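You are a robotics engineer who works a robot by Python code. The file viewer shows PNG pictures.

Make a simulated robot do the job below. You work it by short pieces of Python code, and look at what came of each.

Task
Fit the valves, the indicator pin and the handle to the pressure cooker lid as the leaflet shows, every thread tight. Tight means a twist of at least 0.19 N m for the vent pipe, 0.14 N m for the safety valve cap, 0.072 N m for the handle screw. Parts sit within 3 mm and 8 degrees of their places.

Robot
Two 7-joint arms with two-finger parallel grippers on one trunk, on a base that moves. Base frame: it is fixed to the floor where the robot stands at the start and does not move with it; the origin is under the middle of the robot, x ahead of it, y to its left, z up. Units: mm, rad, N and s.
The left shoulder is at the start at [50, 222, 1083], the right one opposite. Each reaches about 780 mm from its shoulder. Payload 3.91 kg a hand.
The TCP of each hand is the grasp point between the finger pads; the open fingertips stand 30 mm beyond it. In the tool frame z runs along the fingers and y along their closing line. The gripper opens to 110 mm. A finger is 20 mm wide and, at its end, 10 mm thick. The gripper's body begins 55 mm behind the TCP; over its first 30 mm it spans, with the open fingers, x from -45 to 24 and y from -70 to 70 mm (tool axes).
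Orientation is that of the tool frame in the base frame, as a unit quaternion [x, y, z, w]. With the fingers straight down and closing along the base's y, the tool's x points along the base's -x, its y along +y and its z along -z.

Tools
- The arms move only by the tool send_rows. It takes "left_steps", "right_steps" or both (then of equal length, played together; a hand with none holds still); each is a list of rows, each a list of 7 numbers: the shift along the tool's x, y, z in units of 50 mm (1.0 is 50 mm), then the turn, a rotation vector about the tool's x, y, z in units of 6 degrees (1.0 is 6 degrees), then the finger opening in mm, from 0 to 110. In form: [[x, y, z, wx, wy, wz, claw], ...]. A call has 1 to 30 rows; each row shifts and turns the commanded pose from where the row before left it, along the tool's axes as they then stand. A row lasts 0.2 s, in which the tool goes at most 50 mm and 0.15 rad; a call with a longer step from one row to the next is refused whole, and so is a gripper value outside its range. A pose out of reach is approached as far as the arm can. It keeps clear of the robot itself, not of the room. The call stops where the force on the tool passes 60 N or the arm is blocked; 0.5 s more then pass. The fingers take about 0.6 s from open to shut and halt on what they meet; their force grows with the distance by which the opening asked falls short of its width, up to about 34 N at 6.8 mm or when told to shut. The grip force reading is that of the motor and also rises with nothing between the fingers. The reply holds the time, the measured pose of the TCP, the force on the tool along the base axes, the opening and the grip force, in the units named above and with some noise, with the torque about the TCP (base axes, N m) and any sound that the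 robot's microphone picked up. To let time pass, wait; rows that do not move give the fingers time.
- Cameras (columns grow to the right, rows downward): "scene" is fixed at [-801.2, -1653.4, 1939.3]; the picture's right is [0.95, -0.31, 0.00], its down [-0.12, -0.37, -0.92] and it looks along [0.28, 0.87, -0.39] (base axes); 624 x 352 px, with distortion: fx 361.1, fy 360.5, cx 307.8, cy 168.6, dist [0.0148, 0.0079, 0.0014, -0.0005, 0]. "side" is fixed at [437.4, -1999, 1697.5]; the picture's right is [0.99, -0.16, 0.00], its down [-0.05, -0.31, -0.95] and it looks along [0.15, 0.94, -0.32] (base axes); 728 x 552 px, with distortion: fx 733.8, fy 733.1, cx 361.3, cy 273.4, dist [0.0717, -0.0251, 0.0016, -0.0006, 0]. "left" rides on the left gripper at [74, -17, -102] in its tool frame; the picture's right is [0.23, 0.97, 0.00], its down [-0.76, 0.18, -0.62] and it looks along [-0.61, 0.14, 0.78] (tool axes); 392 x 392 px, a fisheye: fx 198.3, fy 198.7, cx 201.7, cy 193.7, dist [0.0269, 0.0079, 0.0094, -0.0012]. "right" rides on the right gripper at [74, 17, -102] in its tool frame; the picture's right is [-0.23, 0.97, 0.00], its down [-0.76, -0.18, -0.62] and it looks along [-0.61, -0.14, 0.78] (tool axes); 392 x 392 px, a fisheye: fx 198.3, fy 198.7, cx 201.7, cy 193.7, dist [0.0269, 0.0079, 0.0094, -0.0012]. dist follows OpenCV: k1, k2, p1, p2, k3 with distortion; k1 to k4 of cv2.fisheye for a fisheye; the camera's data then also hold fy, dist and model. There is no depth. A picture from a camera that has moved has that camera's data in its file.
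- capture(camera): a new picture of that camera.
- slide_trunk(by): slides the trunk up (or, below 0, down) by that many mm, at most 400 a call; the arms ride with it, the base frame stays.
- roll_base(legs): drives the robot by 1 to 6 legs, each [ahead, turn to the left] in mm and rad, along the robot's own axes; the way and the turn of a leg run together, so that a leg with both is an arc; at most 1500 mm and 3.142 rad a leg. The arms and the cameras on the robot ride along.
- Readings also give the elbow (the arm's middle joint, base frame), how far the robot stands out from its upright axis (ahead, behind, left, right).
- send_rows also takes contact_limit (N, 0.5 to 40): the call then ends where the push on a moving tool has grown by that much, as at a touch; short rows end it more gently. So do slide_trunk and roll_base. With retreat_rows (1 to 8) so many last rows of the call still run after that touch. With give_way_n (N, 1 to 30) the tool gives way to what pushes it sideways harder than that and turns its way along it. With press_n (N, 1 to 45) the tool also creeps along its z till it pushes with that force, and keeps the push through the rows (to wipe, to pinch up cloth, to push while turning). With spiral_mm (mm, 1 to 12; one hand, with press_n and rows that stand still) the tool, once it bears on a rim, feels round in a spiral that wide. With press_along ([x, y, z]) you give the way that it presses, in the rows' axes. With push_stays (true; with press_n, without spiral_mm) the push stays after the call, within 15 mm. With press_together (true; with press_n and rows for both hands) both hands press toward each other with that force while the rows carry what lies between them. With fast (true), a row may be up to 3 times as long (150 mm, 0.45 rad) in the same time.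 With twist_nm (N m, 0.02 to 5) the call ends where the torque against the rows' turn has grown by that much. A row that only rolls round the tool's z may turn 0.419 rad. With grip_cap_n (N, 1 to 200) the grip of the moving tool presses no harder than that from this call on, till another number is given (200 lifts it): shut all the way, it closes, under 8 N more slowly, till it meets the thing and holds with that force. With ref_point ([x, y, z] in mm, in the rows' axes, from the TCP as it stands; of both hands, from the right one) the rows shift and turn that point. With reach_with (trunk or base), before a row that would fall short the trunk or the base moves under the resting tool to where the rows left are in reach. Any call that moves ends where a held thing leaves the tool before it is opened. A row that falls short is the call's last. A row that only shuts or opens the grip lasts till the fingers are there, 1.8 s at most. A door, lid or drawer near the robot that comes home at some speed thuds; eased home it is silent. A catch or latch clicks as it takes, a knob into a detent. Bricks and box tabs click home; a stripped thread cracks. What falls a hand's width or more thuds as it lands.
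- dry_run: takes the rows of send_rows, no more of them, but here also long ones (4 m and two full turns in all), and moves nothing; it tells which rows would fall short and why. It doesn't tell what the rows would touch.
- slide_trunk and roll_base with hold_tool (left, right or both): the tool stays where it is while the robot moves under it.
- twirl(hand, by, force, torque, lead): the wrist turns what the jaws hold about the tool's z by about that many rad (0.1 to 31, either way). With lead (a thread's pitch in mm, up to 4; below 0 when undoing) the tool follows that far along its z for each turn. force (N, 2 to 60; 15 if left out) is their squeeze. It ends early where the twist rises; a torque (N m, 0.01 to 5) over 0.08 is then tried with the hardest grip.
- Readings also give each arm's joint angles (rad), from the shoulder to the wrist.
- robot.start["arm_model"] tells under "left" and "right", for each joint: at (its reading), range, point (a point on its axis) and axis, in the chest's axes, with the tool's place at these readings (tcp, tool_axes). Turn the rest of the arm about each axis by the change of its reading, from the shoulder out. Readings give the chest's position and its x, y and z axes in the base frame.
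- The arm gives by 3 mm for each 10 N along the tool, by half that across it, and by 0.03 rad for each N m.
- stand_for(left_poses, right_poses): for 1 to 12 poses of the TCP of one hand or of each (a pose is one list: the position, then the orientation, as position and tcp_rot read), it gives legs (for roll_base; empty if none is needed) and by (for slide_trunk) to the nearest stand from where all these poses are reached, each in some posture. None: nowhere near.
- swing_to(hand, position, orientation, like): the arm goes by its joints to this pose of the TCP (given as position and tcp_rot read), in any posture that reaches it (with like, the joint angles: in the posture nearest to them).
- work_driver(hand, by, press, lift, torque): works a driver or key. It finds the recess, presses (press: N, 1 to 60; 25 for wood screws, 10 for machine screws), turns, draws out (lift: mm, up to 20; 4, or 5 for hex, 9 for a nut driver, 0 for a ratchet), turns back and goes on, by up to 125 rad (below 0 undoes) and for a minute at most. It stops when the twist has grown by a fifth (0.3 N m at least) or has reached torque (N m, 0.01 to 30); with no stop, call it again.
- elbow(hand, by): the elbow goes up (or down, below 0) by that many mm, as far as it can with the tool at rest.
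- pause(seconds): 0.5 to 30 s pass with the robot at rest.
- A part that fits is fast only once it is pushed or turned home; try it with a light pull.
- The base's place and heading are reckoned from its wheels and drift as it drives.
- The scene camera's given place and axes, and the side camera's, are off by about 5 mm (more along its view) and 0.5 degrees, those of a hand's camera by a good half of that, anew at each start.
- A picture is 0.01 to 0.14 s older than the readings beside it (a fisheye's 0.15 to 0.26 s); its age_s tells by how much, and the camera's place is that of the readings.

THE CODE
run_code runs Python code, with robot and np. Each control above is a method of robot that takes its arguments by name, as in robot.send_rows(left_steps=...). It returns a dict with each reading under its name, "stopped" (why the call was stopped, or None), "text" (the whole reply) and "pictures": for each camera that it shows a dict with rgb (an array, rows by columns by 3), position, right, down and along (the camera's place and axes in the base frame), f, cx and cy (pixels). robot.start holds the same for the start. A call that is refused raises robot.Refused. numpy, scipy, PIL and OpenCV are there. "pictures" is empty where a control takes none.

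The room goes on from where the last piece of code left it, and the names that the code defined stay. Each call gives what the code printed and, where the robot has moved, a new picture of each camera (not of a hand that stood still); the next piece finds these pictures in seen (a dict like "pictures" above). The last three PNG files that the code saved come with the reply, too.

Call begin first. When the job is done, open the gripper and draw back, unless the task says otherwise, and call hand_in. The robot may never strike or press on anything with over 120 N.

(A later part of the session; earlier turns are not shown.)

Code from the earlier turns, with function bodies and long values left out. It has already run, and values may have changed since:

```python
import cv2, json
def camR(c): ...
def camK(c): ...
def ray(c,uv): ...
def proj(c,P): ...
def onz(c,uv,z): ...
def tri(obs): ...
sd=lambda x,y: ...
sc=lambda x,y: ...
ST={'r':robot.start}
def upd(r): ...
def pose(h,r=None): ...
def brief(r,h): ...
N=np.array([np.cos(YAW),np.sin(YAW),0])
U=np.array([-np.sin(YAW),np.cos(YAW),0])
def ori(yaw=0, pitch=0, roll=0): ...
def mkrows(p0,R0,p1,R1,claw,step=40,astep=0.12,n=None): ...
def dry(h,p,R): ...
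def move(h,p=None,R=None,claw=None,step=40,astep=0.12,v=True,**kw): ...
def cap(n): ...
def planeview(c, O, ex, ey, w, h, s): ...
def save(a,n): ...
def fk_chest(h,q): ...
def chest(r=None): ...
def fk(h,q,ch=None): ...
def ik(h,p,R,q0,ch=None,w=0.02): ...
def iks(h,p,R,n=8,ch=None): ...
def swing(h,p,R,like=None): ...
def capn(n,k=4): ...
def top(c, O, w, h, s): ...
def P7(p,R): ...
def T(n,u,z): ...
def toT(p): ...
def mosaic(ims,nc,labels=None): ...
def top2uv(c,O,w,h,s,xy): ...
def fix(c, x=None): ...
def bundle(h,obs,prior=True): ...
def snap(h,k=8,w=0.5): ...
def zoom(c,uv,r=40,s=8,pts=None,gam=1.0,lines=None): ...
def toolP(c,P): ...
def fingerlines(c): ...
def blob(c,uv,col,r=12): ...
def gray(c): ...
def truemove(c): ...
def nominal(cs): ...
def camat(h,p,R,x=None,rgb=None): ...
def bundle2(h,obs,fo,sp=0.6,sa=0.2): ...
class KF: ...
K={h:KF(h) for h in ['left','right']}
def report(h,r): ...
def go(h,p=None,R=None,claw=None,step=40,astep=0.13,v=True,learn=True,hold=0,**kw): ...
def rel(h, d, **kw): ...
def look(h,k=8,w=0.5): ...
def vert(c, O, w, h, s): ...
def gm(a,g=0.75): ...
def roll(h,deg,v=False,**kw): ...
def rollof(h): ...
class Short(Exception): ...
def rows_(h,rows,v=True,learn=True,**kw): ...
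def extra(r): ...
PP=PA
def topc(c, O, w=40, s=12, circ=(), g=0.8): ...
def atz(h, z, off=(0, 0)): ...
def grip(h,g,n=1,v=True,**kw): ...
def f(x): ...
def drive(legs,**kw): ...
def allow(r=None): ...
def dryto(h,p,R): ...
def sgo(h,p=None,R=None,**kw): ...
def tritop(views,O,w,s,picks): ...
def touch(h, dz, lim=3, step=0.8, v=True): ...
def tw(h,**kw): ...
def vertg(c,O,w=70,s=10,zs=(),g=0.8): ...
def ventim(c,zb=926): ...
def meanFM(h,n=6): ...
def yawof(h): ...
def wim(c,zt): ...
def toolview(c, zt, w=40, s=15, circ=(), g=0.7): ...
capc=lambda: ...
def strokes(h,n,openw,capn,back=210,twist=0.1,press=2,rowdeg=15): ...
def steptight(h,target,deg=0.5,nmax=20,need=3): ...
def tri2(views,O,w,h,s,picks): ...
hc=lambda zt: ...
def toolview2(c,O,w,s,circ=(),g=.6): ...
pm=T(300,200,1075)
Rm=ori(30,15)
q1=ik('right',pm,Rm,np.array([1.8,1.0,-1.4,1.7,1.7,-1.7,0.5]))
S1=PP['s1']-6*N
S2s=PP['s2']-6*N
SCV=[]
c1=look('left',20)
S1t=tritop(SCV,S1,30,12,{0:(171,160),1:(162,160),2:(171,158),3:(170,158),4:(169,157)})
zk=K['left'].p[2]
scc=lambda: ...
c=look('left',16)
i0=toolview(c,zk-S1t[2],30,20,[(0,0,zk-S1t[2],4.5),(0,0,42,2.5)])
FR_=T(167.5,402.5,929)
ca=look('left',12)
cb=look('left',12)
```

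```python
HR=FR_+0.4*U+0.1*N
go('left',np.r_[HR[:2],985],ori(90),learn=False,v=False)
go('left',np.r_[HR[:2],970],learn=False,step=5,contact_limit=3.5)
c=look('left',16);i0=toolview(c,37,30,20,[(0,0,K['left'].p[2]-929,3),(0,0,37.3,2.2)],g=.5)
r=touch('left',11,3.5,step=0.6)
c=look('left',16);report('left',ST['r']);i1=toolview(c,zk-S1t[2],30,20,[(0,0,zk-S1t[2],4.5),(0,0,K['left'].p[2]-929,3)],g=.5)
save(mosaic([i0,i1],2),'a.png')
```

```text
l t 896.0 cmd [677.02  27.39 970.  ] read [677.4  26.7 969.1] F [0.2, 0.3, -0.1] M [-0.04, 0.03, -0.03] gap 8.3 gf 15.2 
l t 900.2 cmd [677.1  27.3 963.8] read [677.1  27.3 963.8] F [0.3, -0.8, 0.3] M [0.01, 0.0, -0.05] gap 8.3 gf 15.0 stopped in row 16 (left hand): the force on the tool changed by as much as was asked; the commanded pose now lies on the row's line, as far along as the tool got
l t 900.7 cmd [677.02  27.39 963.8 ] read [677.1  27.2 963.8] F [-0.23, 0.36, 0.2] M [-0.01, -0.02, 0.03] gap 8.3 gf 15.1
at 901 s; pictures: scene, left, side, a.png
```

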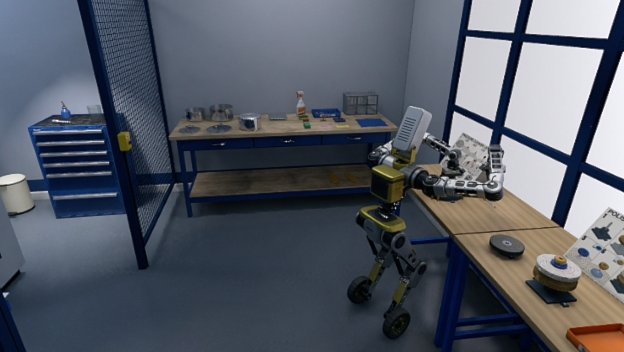

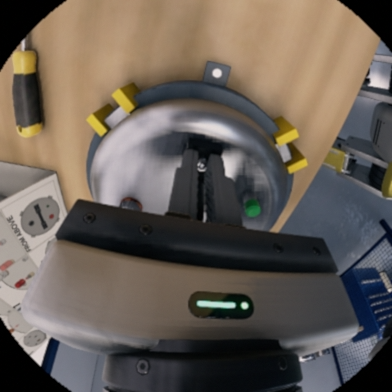

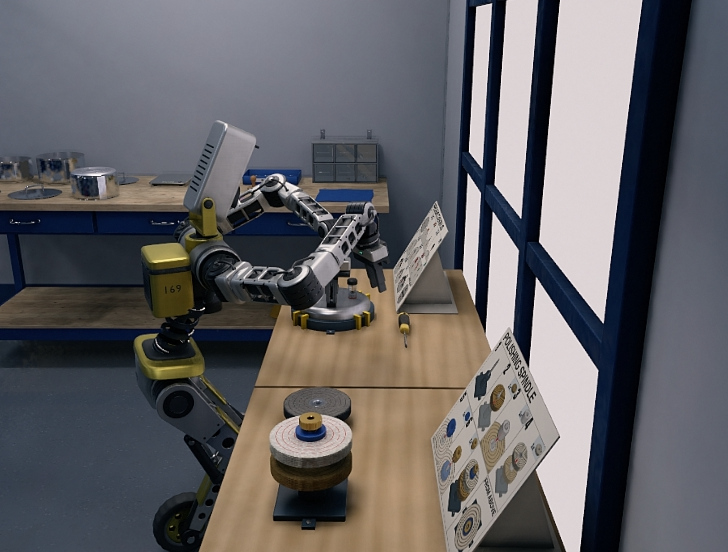

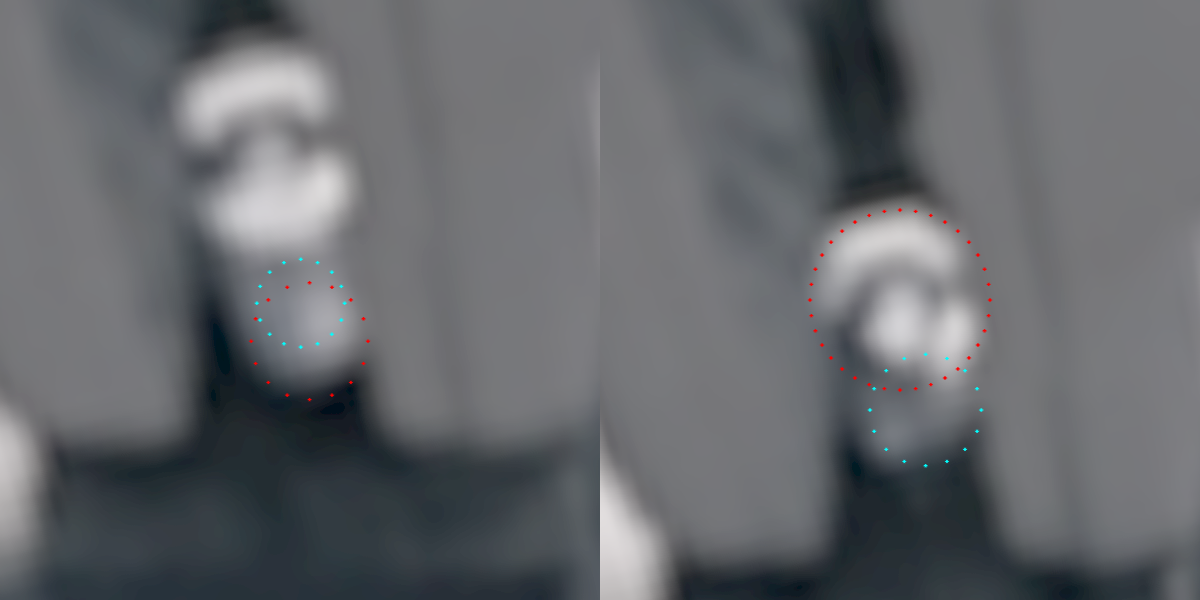

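```python
r=rows_('left',[[0,0,0,0,0,-1,0]]*3,press_n=3);print(allow(r),yawof('left'))
r=rows_('left',[[0,0,0,0,0,1,0]]*9,press_n=3,twist_nm=0.12);print(allow(r),yawof('left'))
rel('left',[0,0,1.3],hold=3)
rel('left',[0,0,1.2],hold=3)
rel('left',[0,0,-2.0],hold=3)
c=look('left',16);save(toolview(c,zk-S1t[2],30,20,[(0,0,zk-S1t[2],4.5),(0,0,K['left'].p[2]-929,3)],g=.5),'a.png')
```

```text
l t 901.7 cmd [676.9  27.1 963.7] read [676.9  27.1 963.7] F [1.1, 0.2, 3.0] M [0.04, 0.0, -0.02] gap 8.3 gf 15.1 
["left joints allow a turn about the tool's z of: [5.934, -0.524]"] 108.26502902309342
l t 903.9 cmd [677.   26.9 963.7] read [677.   26.9 963.7] F [0.1, -2.5, 3.9] M [-0.07, 0.03, 0.02] gap 8.3 gf 14.9 
["left joints allow a turn about the tool's z of: [4.887, -1.396]"] 54.107624163837066
l t 904.7 cmd [677.   26.9 965. ] read [677.   27.  963.7] F [0.32, -0.09, 1.01] M [-0.02, 0.04, -0.02] gap 8.3 gf 15.3 
l t 905.6 cmd [677.   26.9 966.2] read [676.4  26.8 963.1] F [0.01, 0.16, 0.09] M [0.02, -0.01, 0.01] gap 8.3 gf 15.4 
l t 906.5 cmd [677.   26.9 964.2] read [677.6  28.1 964. ] F [0.63, -0.12, 2.17] M [0.04, 0.0, 0.0] gap 8.3 gf 15.4
at 907 s; pictures: scene, left, side, a.png
```

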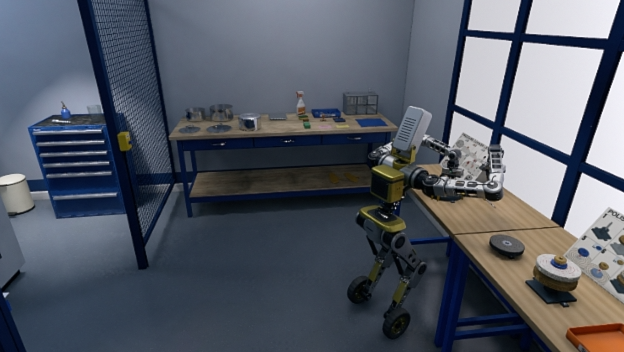

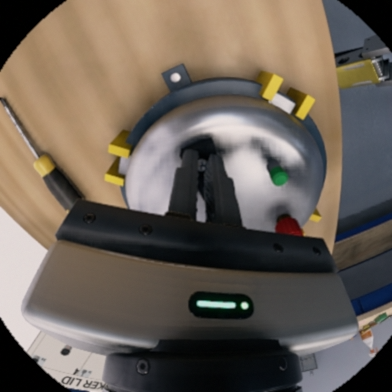

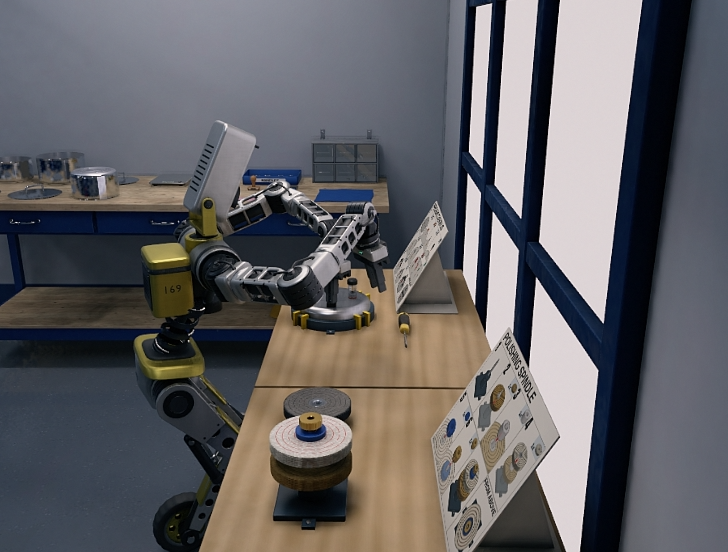

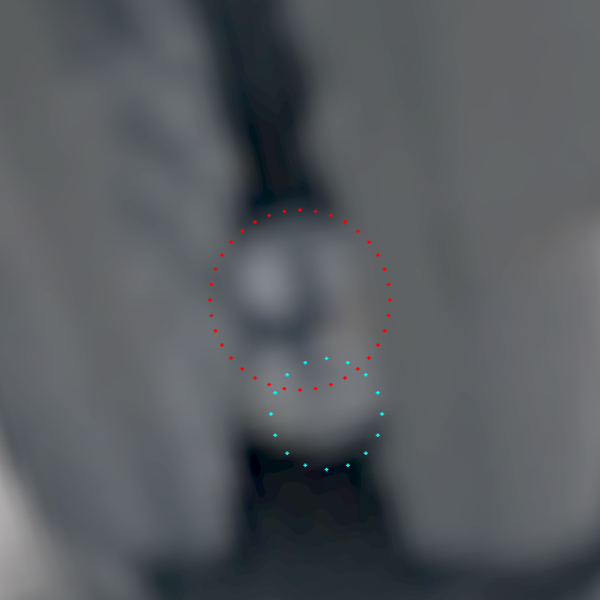

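```python
def fstrokes(h,n,back=56,capn=14,openw=14,press=3):
    for i in range(n):
        rel(h,[0,0,0.5],v=False)
        grip(h,openw,v=False)
        rows_(h,[[0,0,0,0,0,-back/4/6,openw]]*4,v=False,learn=False)
        grip(h,0,grip_cap_n=capn,v=False)
        r=rows_(h,[[0,0,0,0,0,back/6/6,0]]*6,v=False,press_n=press,twist_nm=0.12)
        print(i,'yaw %.0f'%yawof(h),'p',r[h+'_position'],'F',r[h+'_force'],'M',r[h+'_moment'],'gap',r[h+'_finger_gap'],'gf',r[h+'_gripper_force'],extra(r))
        if r['stopped']:break
fstrokes('left',1)
c=look('left',16);i0=toolview(c,zk-S1t[2],30,20,[(0,0,zk-S1t[2],4.5),(0,0,K['left'].p[2]-929,3)],g=.5)
rel('left',[0,0,1.3],hold=3)
rel('left',[0,0,1.3],hold=3)
rel('left',[0,0,1.2],hold=3)
rel('left',[0,0,-3.2],hold=3)
save(i0,'a.png')
```

```text
0 yaw 54 p [677.9, 28.3, 964.1] F [1.5, -0.3, 2.0] M [-0.03, -0.03, 0.0] gap 8.2 gf 12.2 
l t 913.2 cmd [677.9  28.3 965.4] read [677.7  28.3 964.1] F [2.47, -0.92, 0.56] M [-0.03, -0.07, 0.02] gap 8.2 gf 12.4 
l t 914.1 cmd [677.9  28.3 966.7] read [677.5  28.4 964.1] F [-0.06, -0.06, -2.29] M [-0.01, -0.01, -0.02] gap 8.2 gf 13.0 
l t 915.1 cmd [677.9  28.3 967.9] read [677.7  28.4 964.3] F [0.04, 0.24, -5.45] M [0.01, -0.01, 0.0] gap 8.2 gf 12.3 
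l t 916.0 cmd [677.9  28.3 964.7] read [677.8  28.4 964.1] F [-0.23, 0.25, 1.33] M [-0.04, 0.01, 0.01] gap 8.2 gf 12.5
at 916 s; pictures: scene, side, a.png
```

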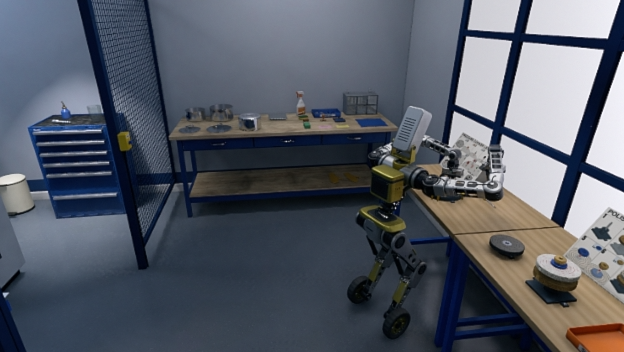

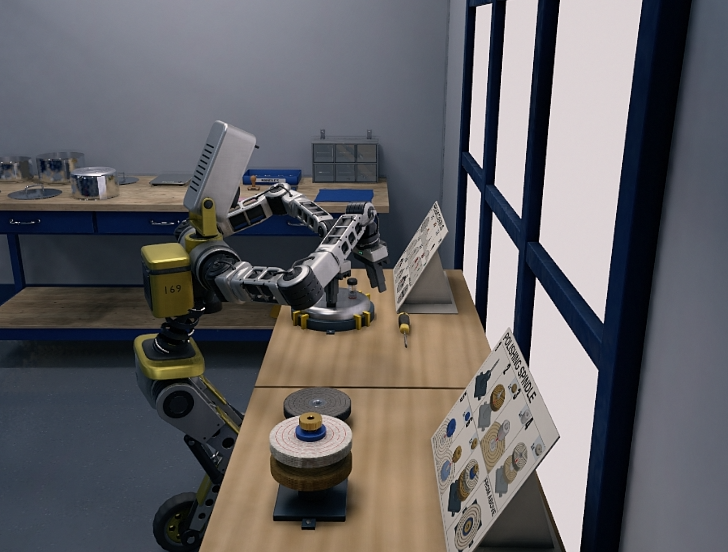

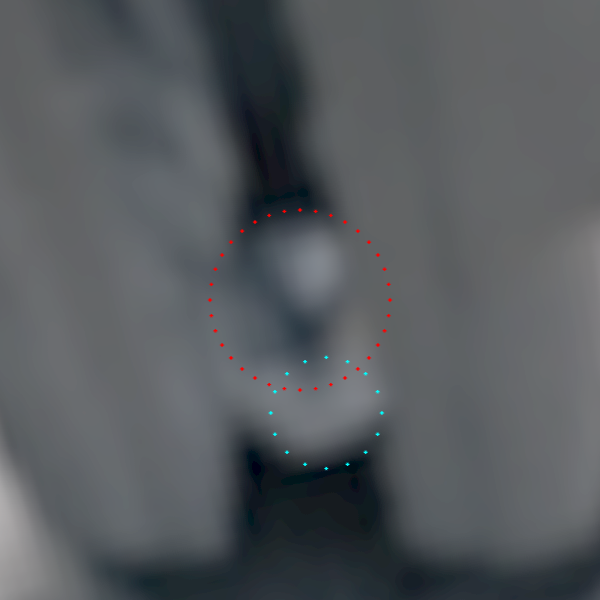

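```python
fstrokes('left',5)
rel('left',[0,0,0.5],v=False);grip('left',16,v=False)
rel('left',[0,0,25],step=6,v=False)
c=look('left',12);i0=topc(c,np.r_[HR[:2],939],30,12,[(np.r_[HR[:2],939],4.5)],g=.6)
rel('left',[0,0,40],v=False)
sgo('left',T(130,480,1030),ori(20),v=False)
sgo('left',T(80,690,1020),ori(0),claw=22,v=False)
S2s=S1t+(PP['s2']-PP['s1']);S2s[2]=884
SCV=[]
for y in [0,-60,50,0]:
    if np.degrees((K['left'].R.inv()*ori(y)).magnitude())>100: sgo('left',None,ori(0),v=False)
    sgo('left',np.r_[S2s[:2],928],ori(y),v=False);SCV.append(look('left'))
save(mosaic([topc(c,S2s,30,12,[(S2s,4.5)]) for c in SCV]+[i0],3,range(6)),'a.png')
```

```text
0 yaw 54 p [677.6, 28.1, 964.0] F [0.2, 0.3, 3.1] M [0.0, 0.02, 0.0] gap 8.3 gf 12.2 
1 yaw 54 p [677.6, 28.3, 964.1] F [0.5, -2.4, 2.7] M [-0.01, 0.02, 0.03] gap 8.4 gf 11.6 
2 yaw 54 p [677.6, 27.6, 963.6] F [-0.5, -0.5, 1.8] M [0.02, -0.02, 0.03] gap 8.1 gf 12.6 
3 yaw 54 p [677.7, 27.7, 963.6] F [3.0, -1.6, 2.6] M [0.0, -0.09, 0.04] gap 8.3 gf 13.3 
4 yaw 54 p [678.4, 29.0, 963.0] F [2.5, -1.5, 3.1] M [-0.03, -0.03, 0.01] gap 8.1 gf 12.4 
  KF reset left [-3.14 -1.43 -0.6 ] [ 0.    0.   -0.13]
at 956 s; pictures: scene, left, side, a.png
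```

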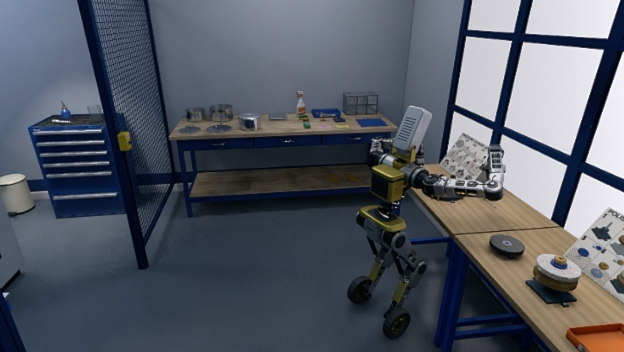

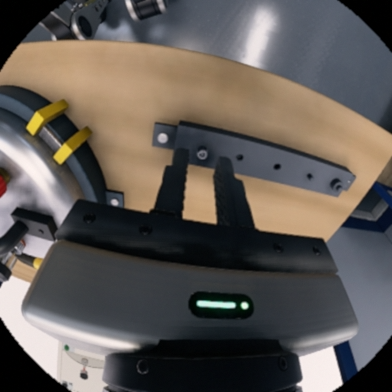

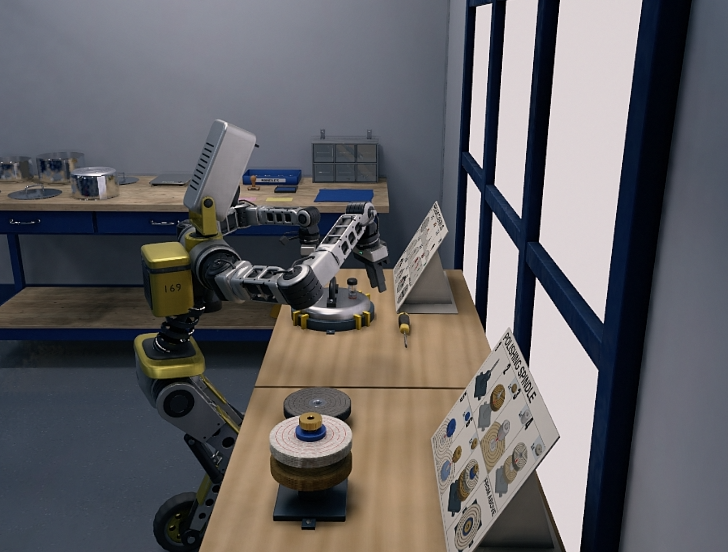

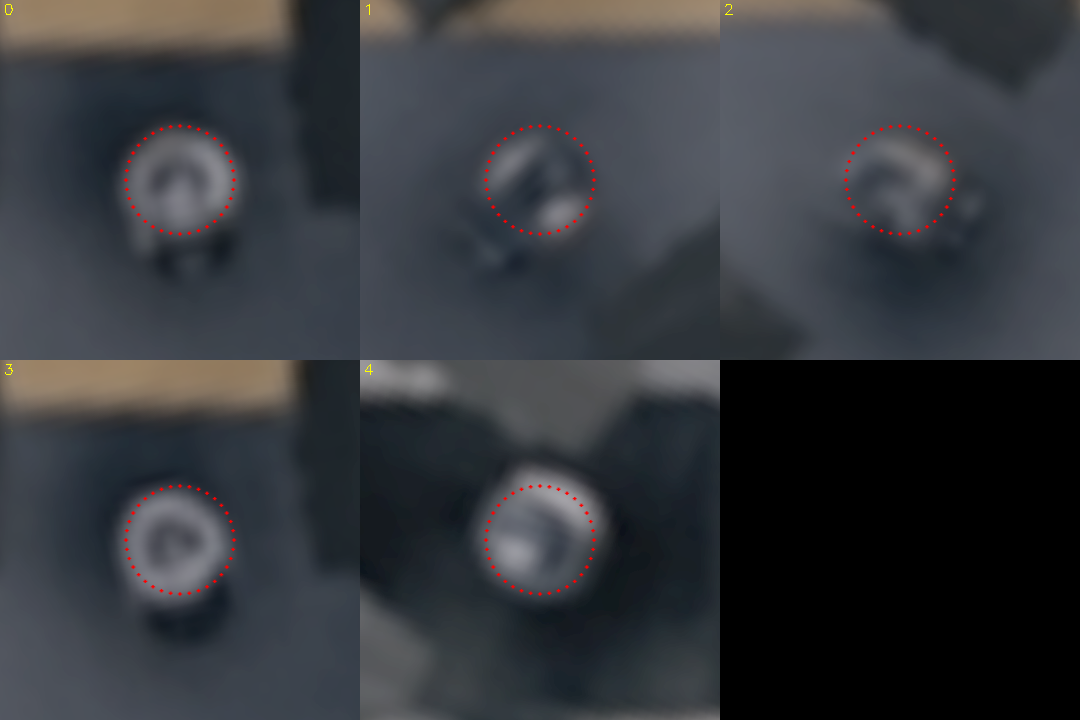

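```python
go('left',np.r_[(S2s+0.5*U-0.25*N)[:2],922],claw=18,learn=False,v=False)
rel('left',[0,0,-13.5],step=4,contact_limit=4)
c=look('left',16);zk=K['left'].p[2];ia=toolview(c,zk-884,30,15,[(0,0,zk-884,4.5)])
grip('left',12,v=False)
grip('left',0,grip_cap_n=16)
rel('left',[0,0,16],step=2,contact_limit=6,v=False);rel('left',[0,0,90],v=False)
c=look('left',16);report('left',ST['r']);ib=toolview(c,zk-884,30,15,[(0,0,zk-884,4.5),(0,0,38,2.3)])
FL_=T(167.3,552.7,929)
sgo('left',np.r_[(FL_+25*U)[:2],1020],ori(0),v=False)
sgo('left',np.r_[(FL_+16*N+3*U)[:2],988],ori(0),v=False);ca=look('left',12)
sgo('left',np.r_[(FL_-2*U)[:2],992],ori(-90),v=False);cb=look('left',12)
print(ST['r']['left_joint angles'],ST['r']['left_elbow'])
save(mosaic([ia,ib]+[topc(c,FL_,36,12.5,[(FL_,3)],g=.6) for c in [ca,cb]],2),'a.png')
```

```text
l t 958.3 cmd [640.33 337.79 908.5 ] read [641.4 337.  908. ] F [0.9, 0.8, 0.6] M [0.0, 0.04, 0.01] gap 18.0 gf 0.0 
l t 960.3 cmd [640.33 337.79 908.5 ] read [641.4 337.  908.2] F [-0.1, -0.07, 0.05] M [0.02, -0.02, -0.02] gap 8.4 gf 17.0 
l t 963.9 cmd [ 640.33  337.79 1014.5 ] read [ 640.2  336.4 1014.5] F [-0.22, 0.32, -0.55] M [-0.01, 0.01, -0.01] gap 8.4 gf 16.2 
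[1.67, 0.316, -1.395, 1.548, 1.663, -1.777, -0.752] [536.1, 399.7, 1120.8]
at 970 s; pictures: scene, left, side, a.png
```

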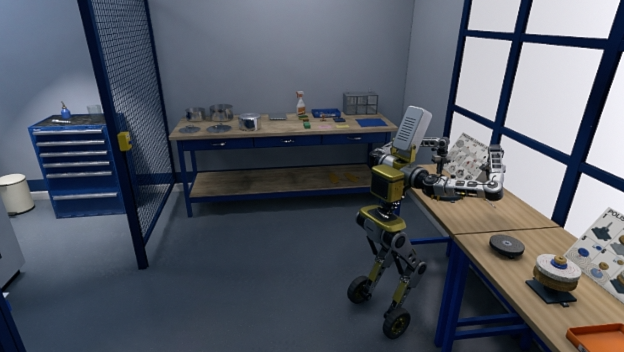

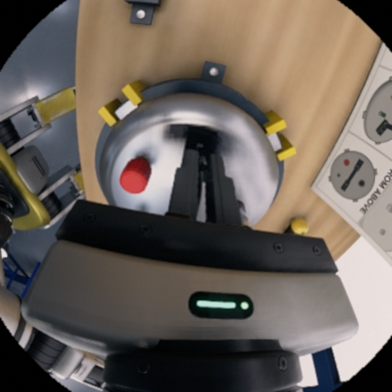

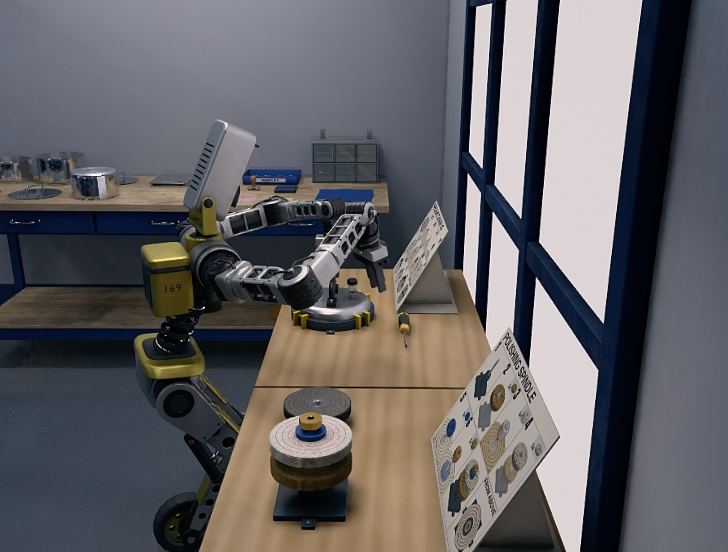

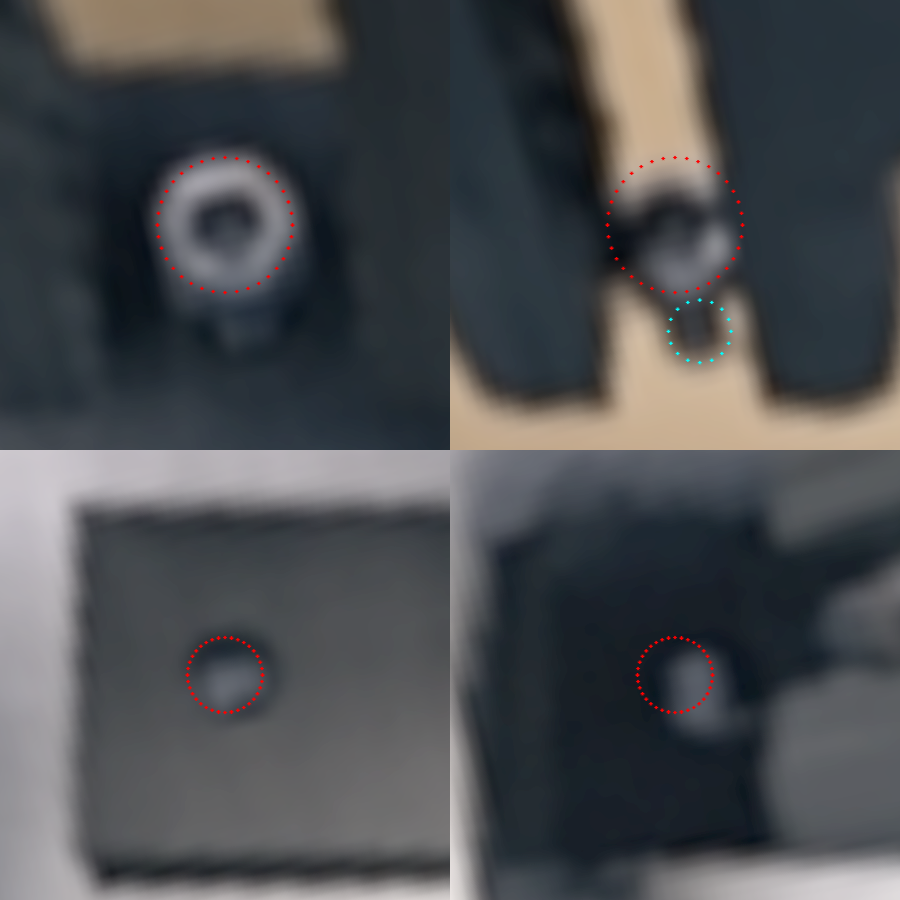

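```python
def stretch(a,lo=1,hi=80):
    g=a.astype(float);l,h=np.percentile(g,lo),np.percentile(g,hi);return (255*np.clip((g-l)/(h-l),0,1)**0.7).astype(np.uint8)
def tops(c,O,w,s,r=3,hi=70):
    im=stretch(top(c,O,w,w,s),1,hi).copy();cv2.circle(im,(int((w*s/2-.5)*16),)*2,int(r*s*16),(255,0,0),1,cv2.LINE_AA,4);return im
cb=look('left',30)
sgo('left',np.r_[(FL_+10*N)[:2],985],ori(-50),v=False);cc=look('left',30)
sgo('left',np.r_[(FL_+12*N)[:2],985],ori(-90),v=False);cd=look('left',30)
save(mosaic([tops(c,FL_,36,12.5) for c in [cb,cc,cd]],3),'a.png')
```

```text
at 974 s; pictures: scene, left, side, a.png
```

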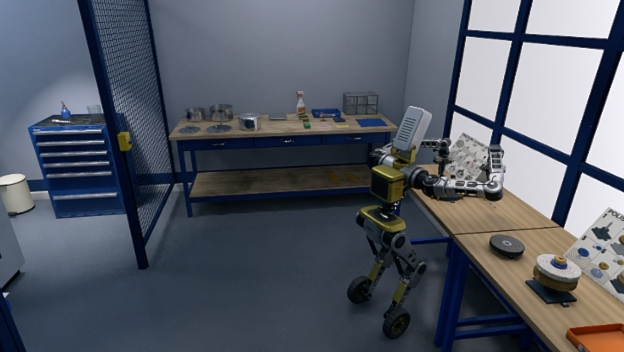

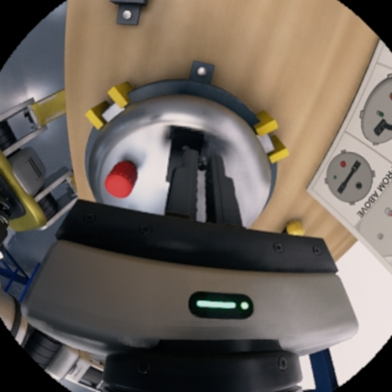

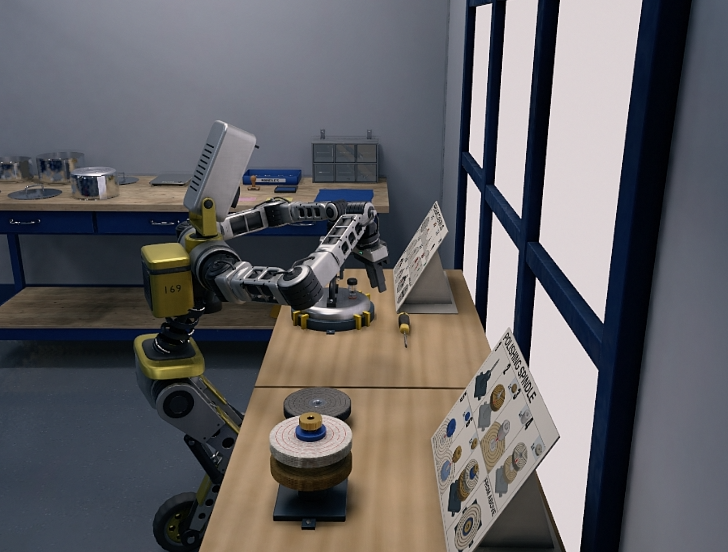

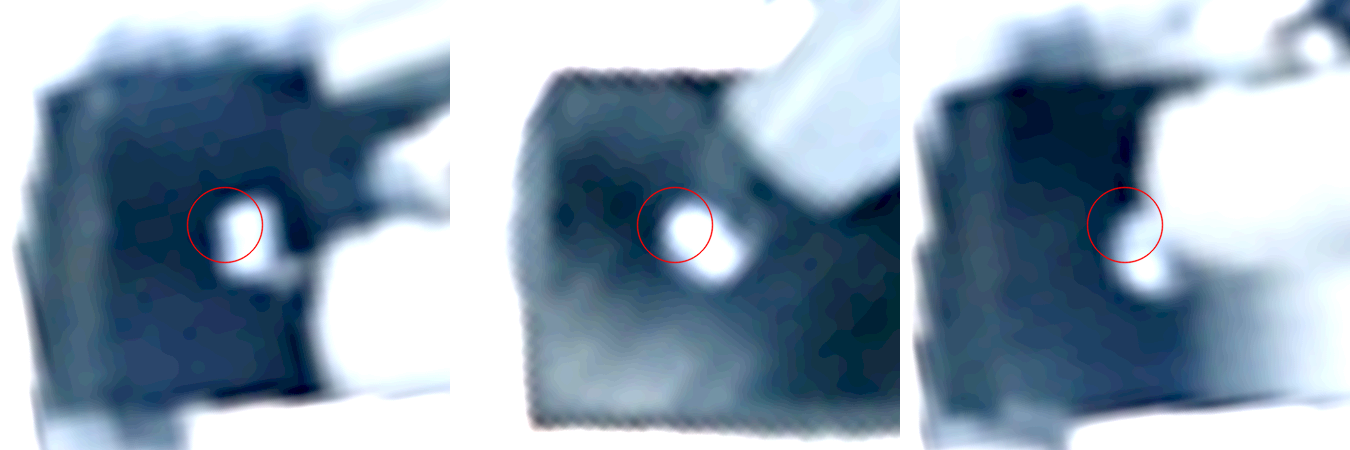

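```python
report('left',ST['r']);print(K['left'].R.apply([0,0,1])*57,pose('left')[1].apply([0,0,1])*57)
MS=T(167.5,610,865)
LM2={'ms':MS,'cap':T(110.5,512.5,953),'corner':T(153.5,565,929)}
save(mosaic([gm(top(c,P,40,40,8),.6) for P in LM2.values() for c in [ca,cb,cc,cd]],4),'a.png')
```

```text
l t 974.5 cmd [715.47 172.82 984.95] read [715.8 173.2 984.7] F [-0.13, 0.26, -0.27] M [0.01, -0.01, 0.04] gap 8.4 gf 16.4 
[ -0.01  -0.01 -57.  ] [ -0.09  -0.07 -57.  ]
at 974 s; pictures: a.png
```

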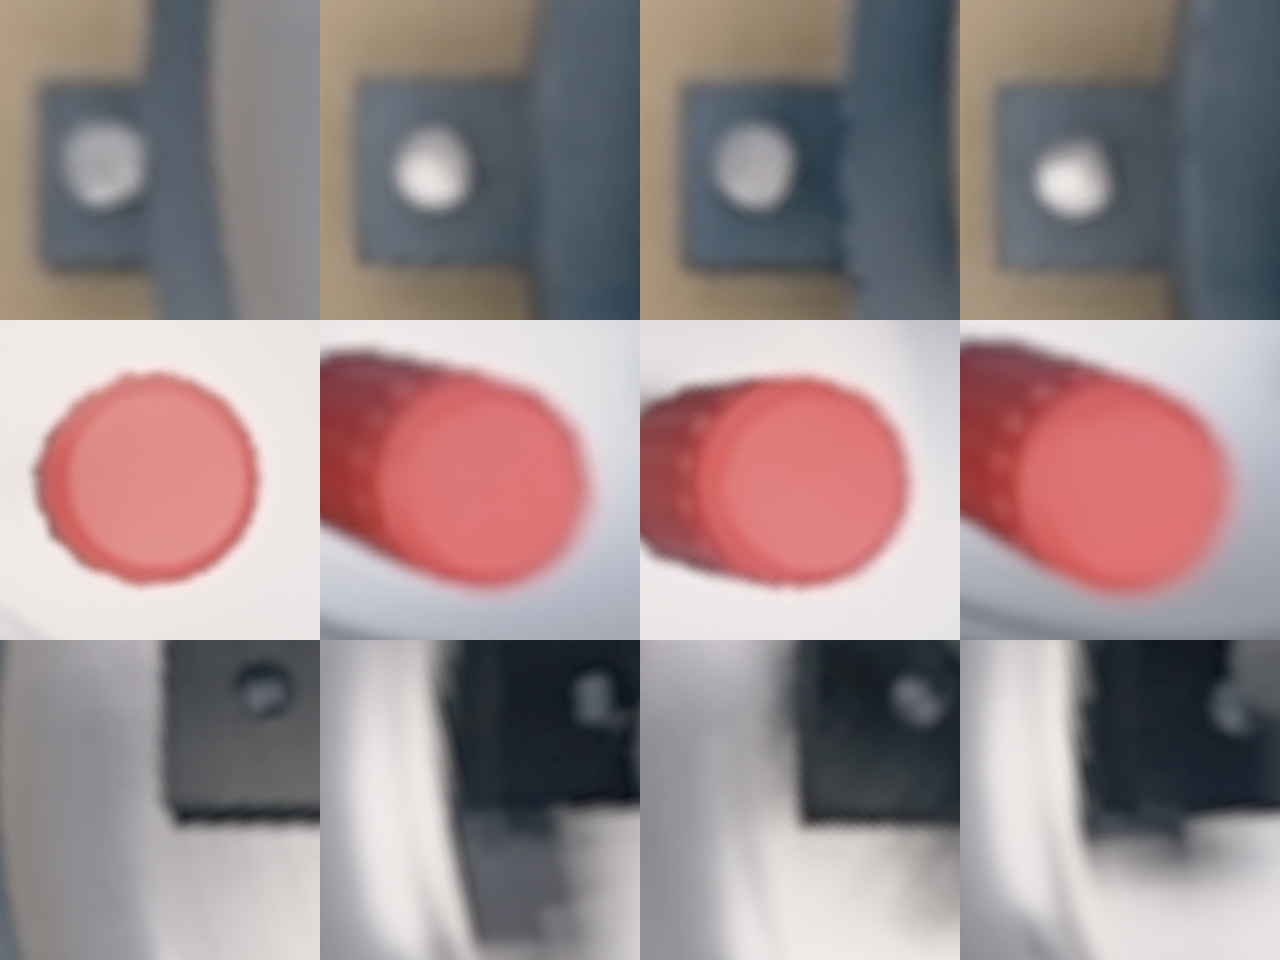

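```python
HL=FL_-1.8*U-1.8*N
go('left',np.r_[HL[:2],985],learn=False,v=False)
go('left',np.r_[HL[:2],974],learn=False,step=5,contact_limit=3.5)
c=look('left',24);i0=toolview(c,K['left'].p[2]-929,36,14,[(0,0,K['left'].p[2]-929,3),(0,0,38,2.2),(12.3,0,K['left'].p[2]-929,.3)],g=.45)
r=touch('left',15,3.5,step=0.6)
c=look('left',16);report('left',ST['r']);i1=toolview(c,K['left'].p[2]-929,36,14,[(0,0,zk-884,4.5),(0,0,K['left'].p[2]-929,3)],g=.45)
save(mosaic([i0,i1],2),'a.png')
```

```text
l t 976.0 cmd [701.45 173.37 974.  ] read [702.3 173.1 972.9] F [0.8, 0.5, -0.2] M [0.01, -0.01, -0.02] gap 8.4 gf 16.5 
l t 981.3 cmd [702.4 174.6 963.2] read [702.4 174.6 963.2] F [0.4, 0.0, 0.9] M [-0.01, -0.02, -0.02] gap 8.4 gf 16.4 stopped in row 21 (left hand): the force on the tool changed by as much as was asked; the commanded pose now lies on the row's line, as far along as the tool got
l t 981.8 cmd [701.45 173.37 963.2 ] read [702.4 174.6 963.2] F [-0.11, -0.26, 0.23] M [0.0, -0.06, -0.01] gap 8.4 gf 16.6
at 982 s; pictures: scene, left, side, a.png
```

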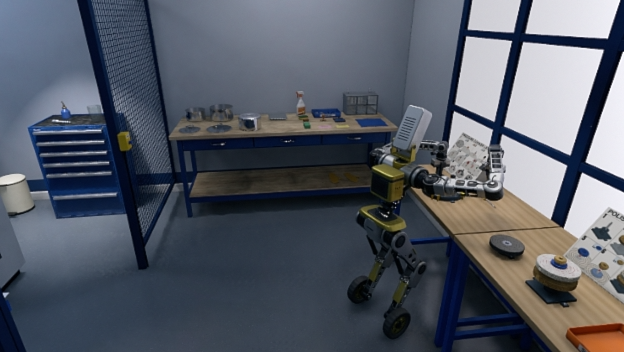

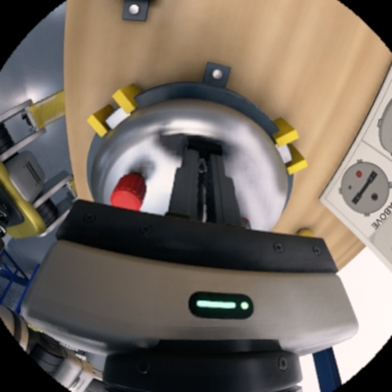

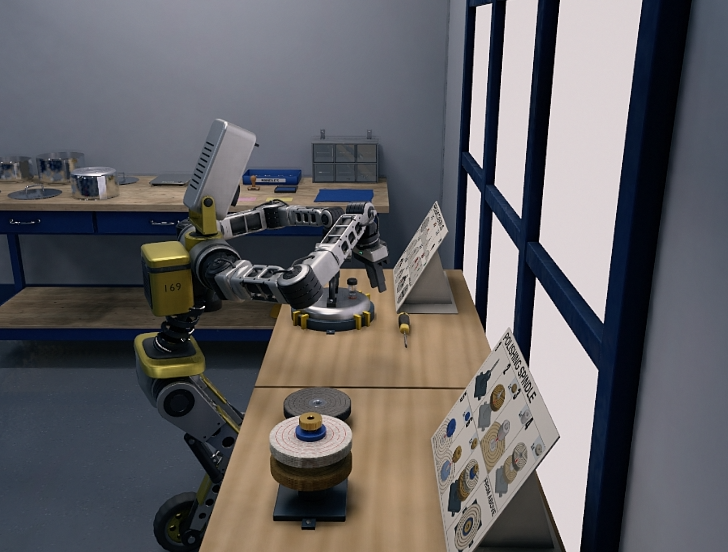

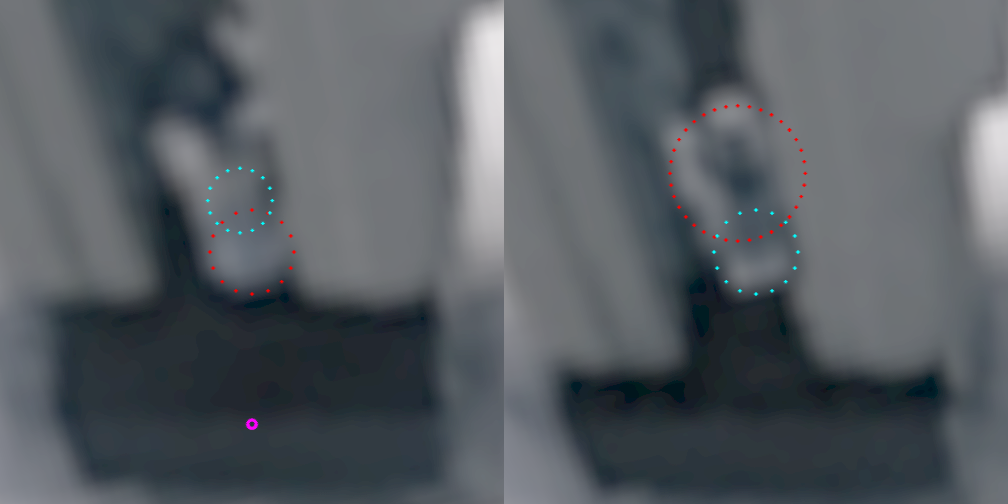

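```python
r=rows_('left',[[0,0,0,0,0,-1,0]]*5,press_n=3,v=False)
r=rows_('left',[[0,0,0,0,0,1,0]]*10,press_n=3,twist_nm=0.12);print(yawof('left'))
fstrokes('left',2,back=60)
rel('left',[0,0,1.3],hold=3)
rel('left',[0,0,1.3],hold=3)
rel('left',[0,0,1.0],hold=3)
rel('left',[0,0,-3.0],hold=3)
```

```text
l t 985.6 cmd [702.1 174.3 963.2] read [702.1 174.3 963.2] F [0.4, -1.0, 3.3] M [-0.04, -0.01, 0.04] gap 8.4 gf 16.6 
-120.2485719900783
0 yaw -120 p [702.6, 173.9, 962.1] F [-0.5, 0.6, 3.2] M [0.02, 0.02, -0.02] gap 8.1 gf 11.9 
1 yaw -120 p [702.3, 173.7, 962.2] F [3.0, -1.0, 2.7] M [0.03, 0.04, 0.11] gap 8.1 gf 12.2 
l t 995.4 cmd [702.3 173.7 963.5] read [702.3 173.7 962.2] F [0.39, -0.16, 1.01] M [-0.02, -0.02, -0.03] gap 8.1 gf 12.4 
l t 996.3 cmd [702.3 173.7 964.8] read [702.4 173.7 962.2] F [0.11, -0.52, -2.28] M [-0.01, 0.01, 0.0] gap 8.1 gf 12.2 
l t 997.2 cmd [702.3 173.7 965.8] read [702.3 173.7 962.2] F [2.19, -1.33, -5.14] M [0.0, -0.06, 0.04] gap 8.1 gf 11.9 
l t 998.2 cmd [702.3 173.7 962.8] read [702.3 173.7 962.2] F [2.89, -0.92, 1.37] M [-0.01, -0.07, -0.02] gap 8.1 gf 12.8
at 998 s; pictures: scene, left, side
```

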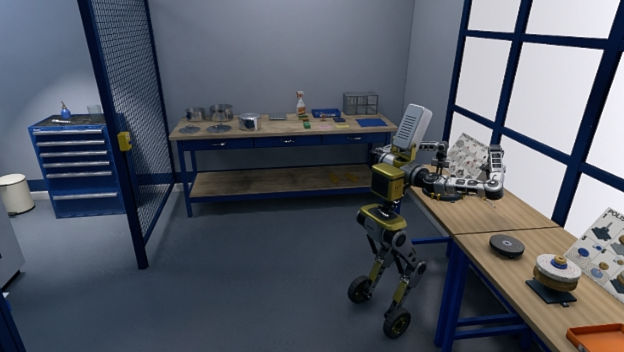

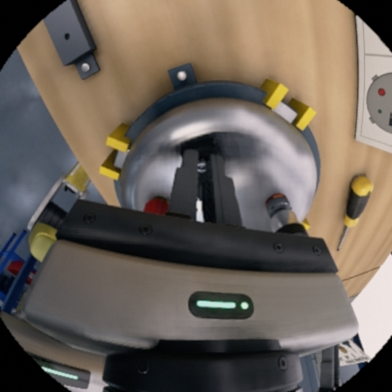

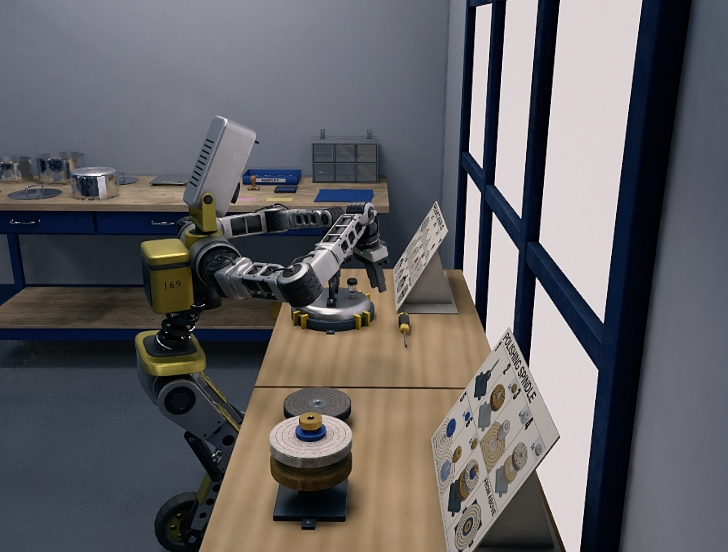

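```python
fstrokes('left',4,back=60)
rel('left',[0,0,0.5],v=False);grip('left',16,v=False)
rel('left',[0,0,25],step=6,v=False);K['left'].reset(False)
rel('left',[0,0,40],v=False)
sgo('left',T(130,680,1050),ori(-40),claw=50,v=False)
DV=[]
for p,y in [(T(340,300,1020),50),(T(385,350,975),90),(T(400,380,965),10),(T(390,290,965),10),(T(370,370,965),130)]:
    if np.degrees((K['right'].R.inv()*ori(y)).magnitude())>100: sgo('right',p,ori(70),v=False)
    sgo('right',p,ori(y),claw=60,v=False);DV.append(look('right',12));print(ST['r']['right_joint angles'])
DO=T(385,340,872)
save(mosaic([gm(top(c,DO,260,60,5),.7) for c in DV],1,range(5)),'a.png')
```

```text
0 yaw -120 p [703.6, 173.6, 962.4] F [3.6, -0.3, 4.0] M [-0.01, 0.04, 0.09] gap 8.3 gf 13.4 
1 yaw -120 p [702.7, 173.0, 962.5] F [2.7, -0.1, 1.9] M [0.05, -0.09, 0.01] gap 8.4 gf 12.0 
2 yaw -120 p [701.8, 173.6, 963.7] F [2.4, -1.2, 2.4] M [-0.01, -0.08, 0.01] gap 8.2 gf 13.1 
3 yaw -120 p [702.5, 174.1, 962.2] F [3.9, -0.3, 2.5] M [0.01, -0.09, 0.02] gap 8.4 gf 12.4 
[1.847, 0.801, -1.573, 1.449, 1.737, -1.792, 0.223]
[1.728, 0.595, -1.574, 1.145, 1.655, -1.702, -0.583]
[1.74, 0.457, -1.634, 0.941, 1.689, -1.667, 0.749]
[1.752, 0.766, -1.632, 1.257, 1.679, -1.669, 0.756]
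[1.714, 0.569, -1.573, 1.187, 1.656, -1.684, -1.21]
at 1037 s; pictures: scene, right, left, side, a.png
```

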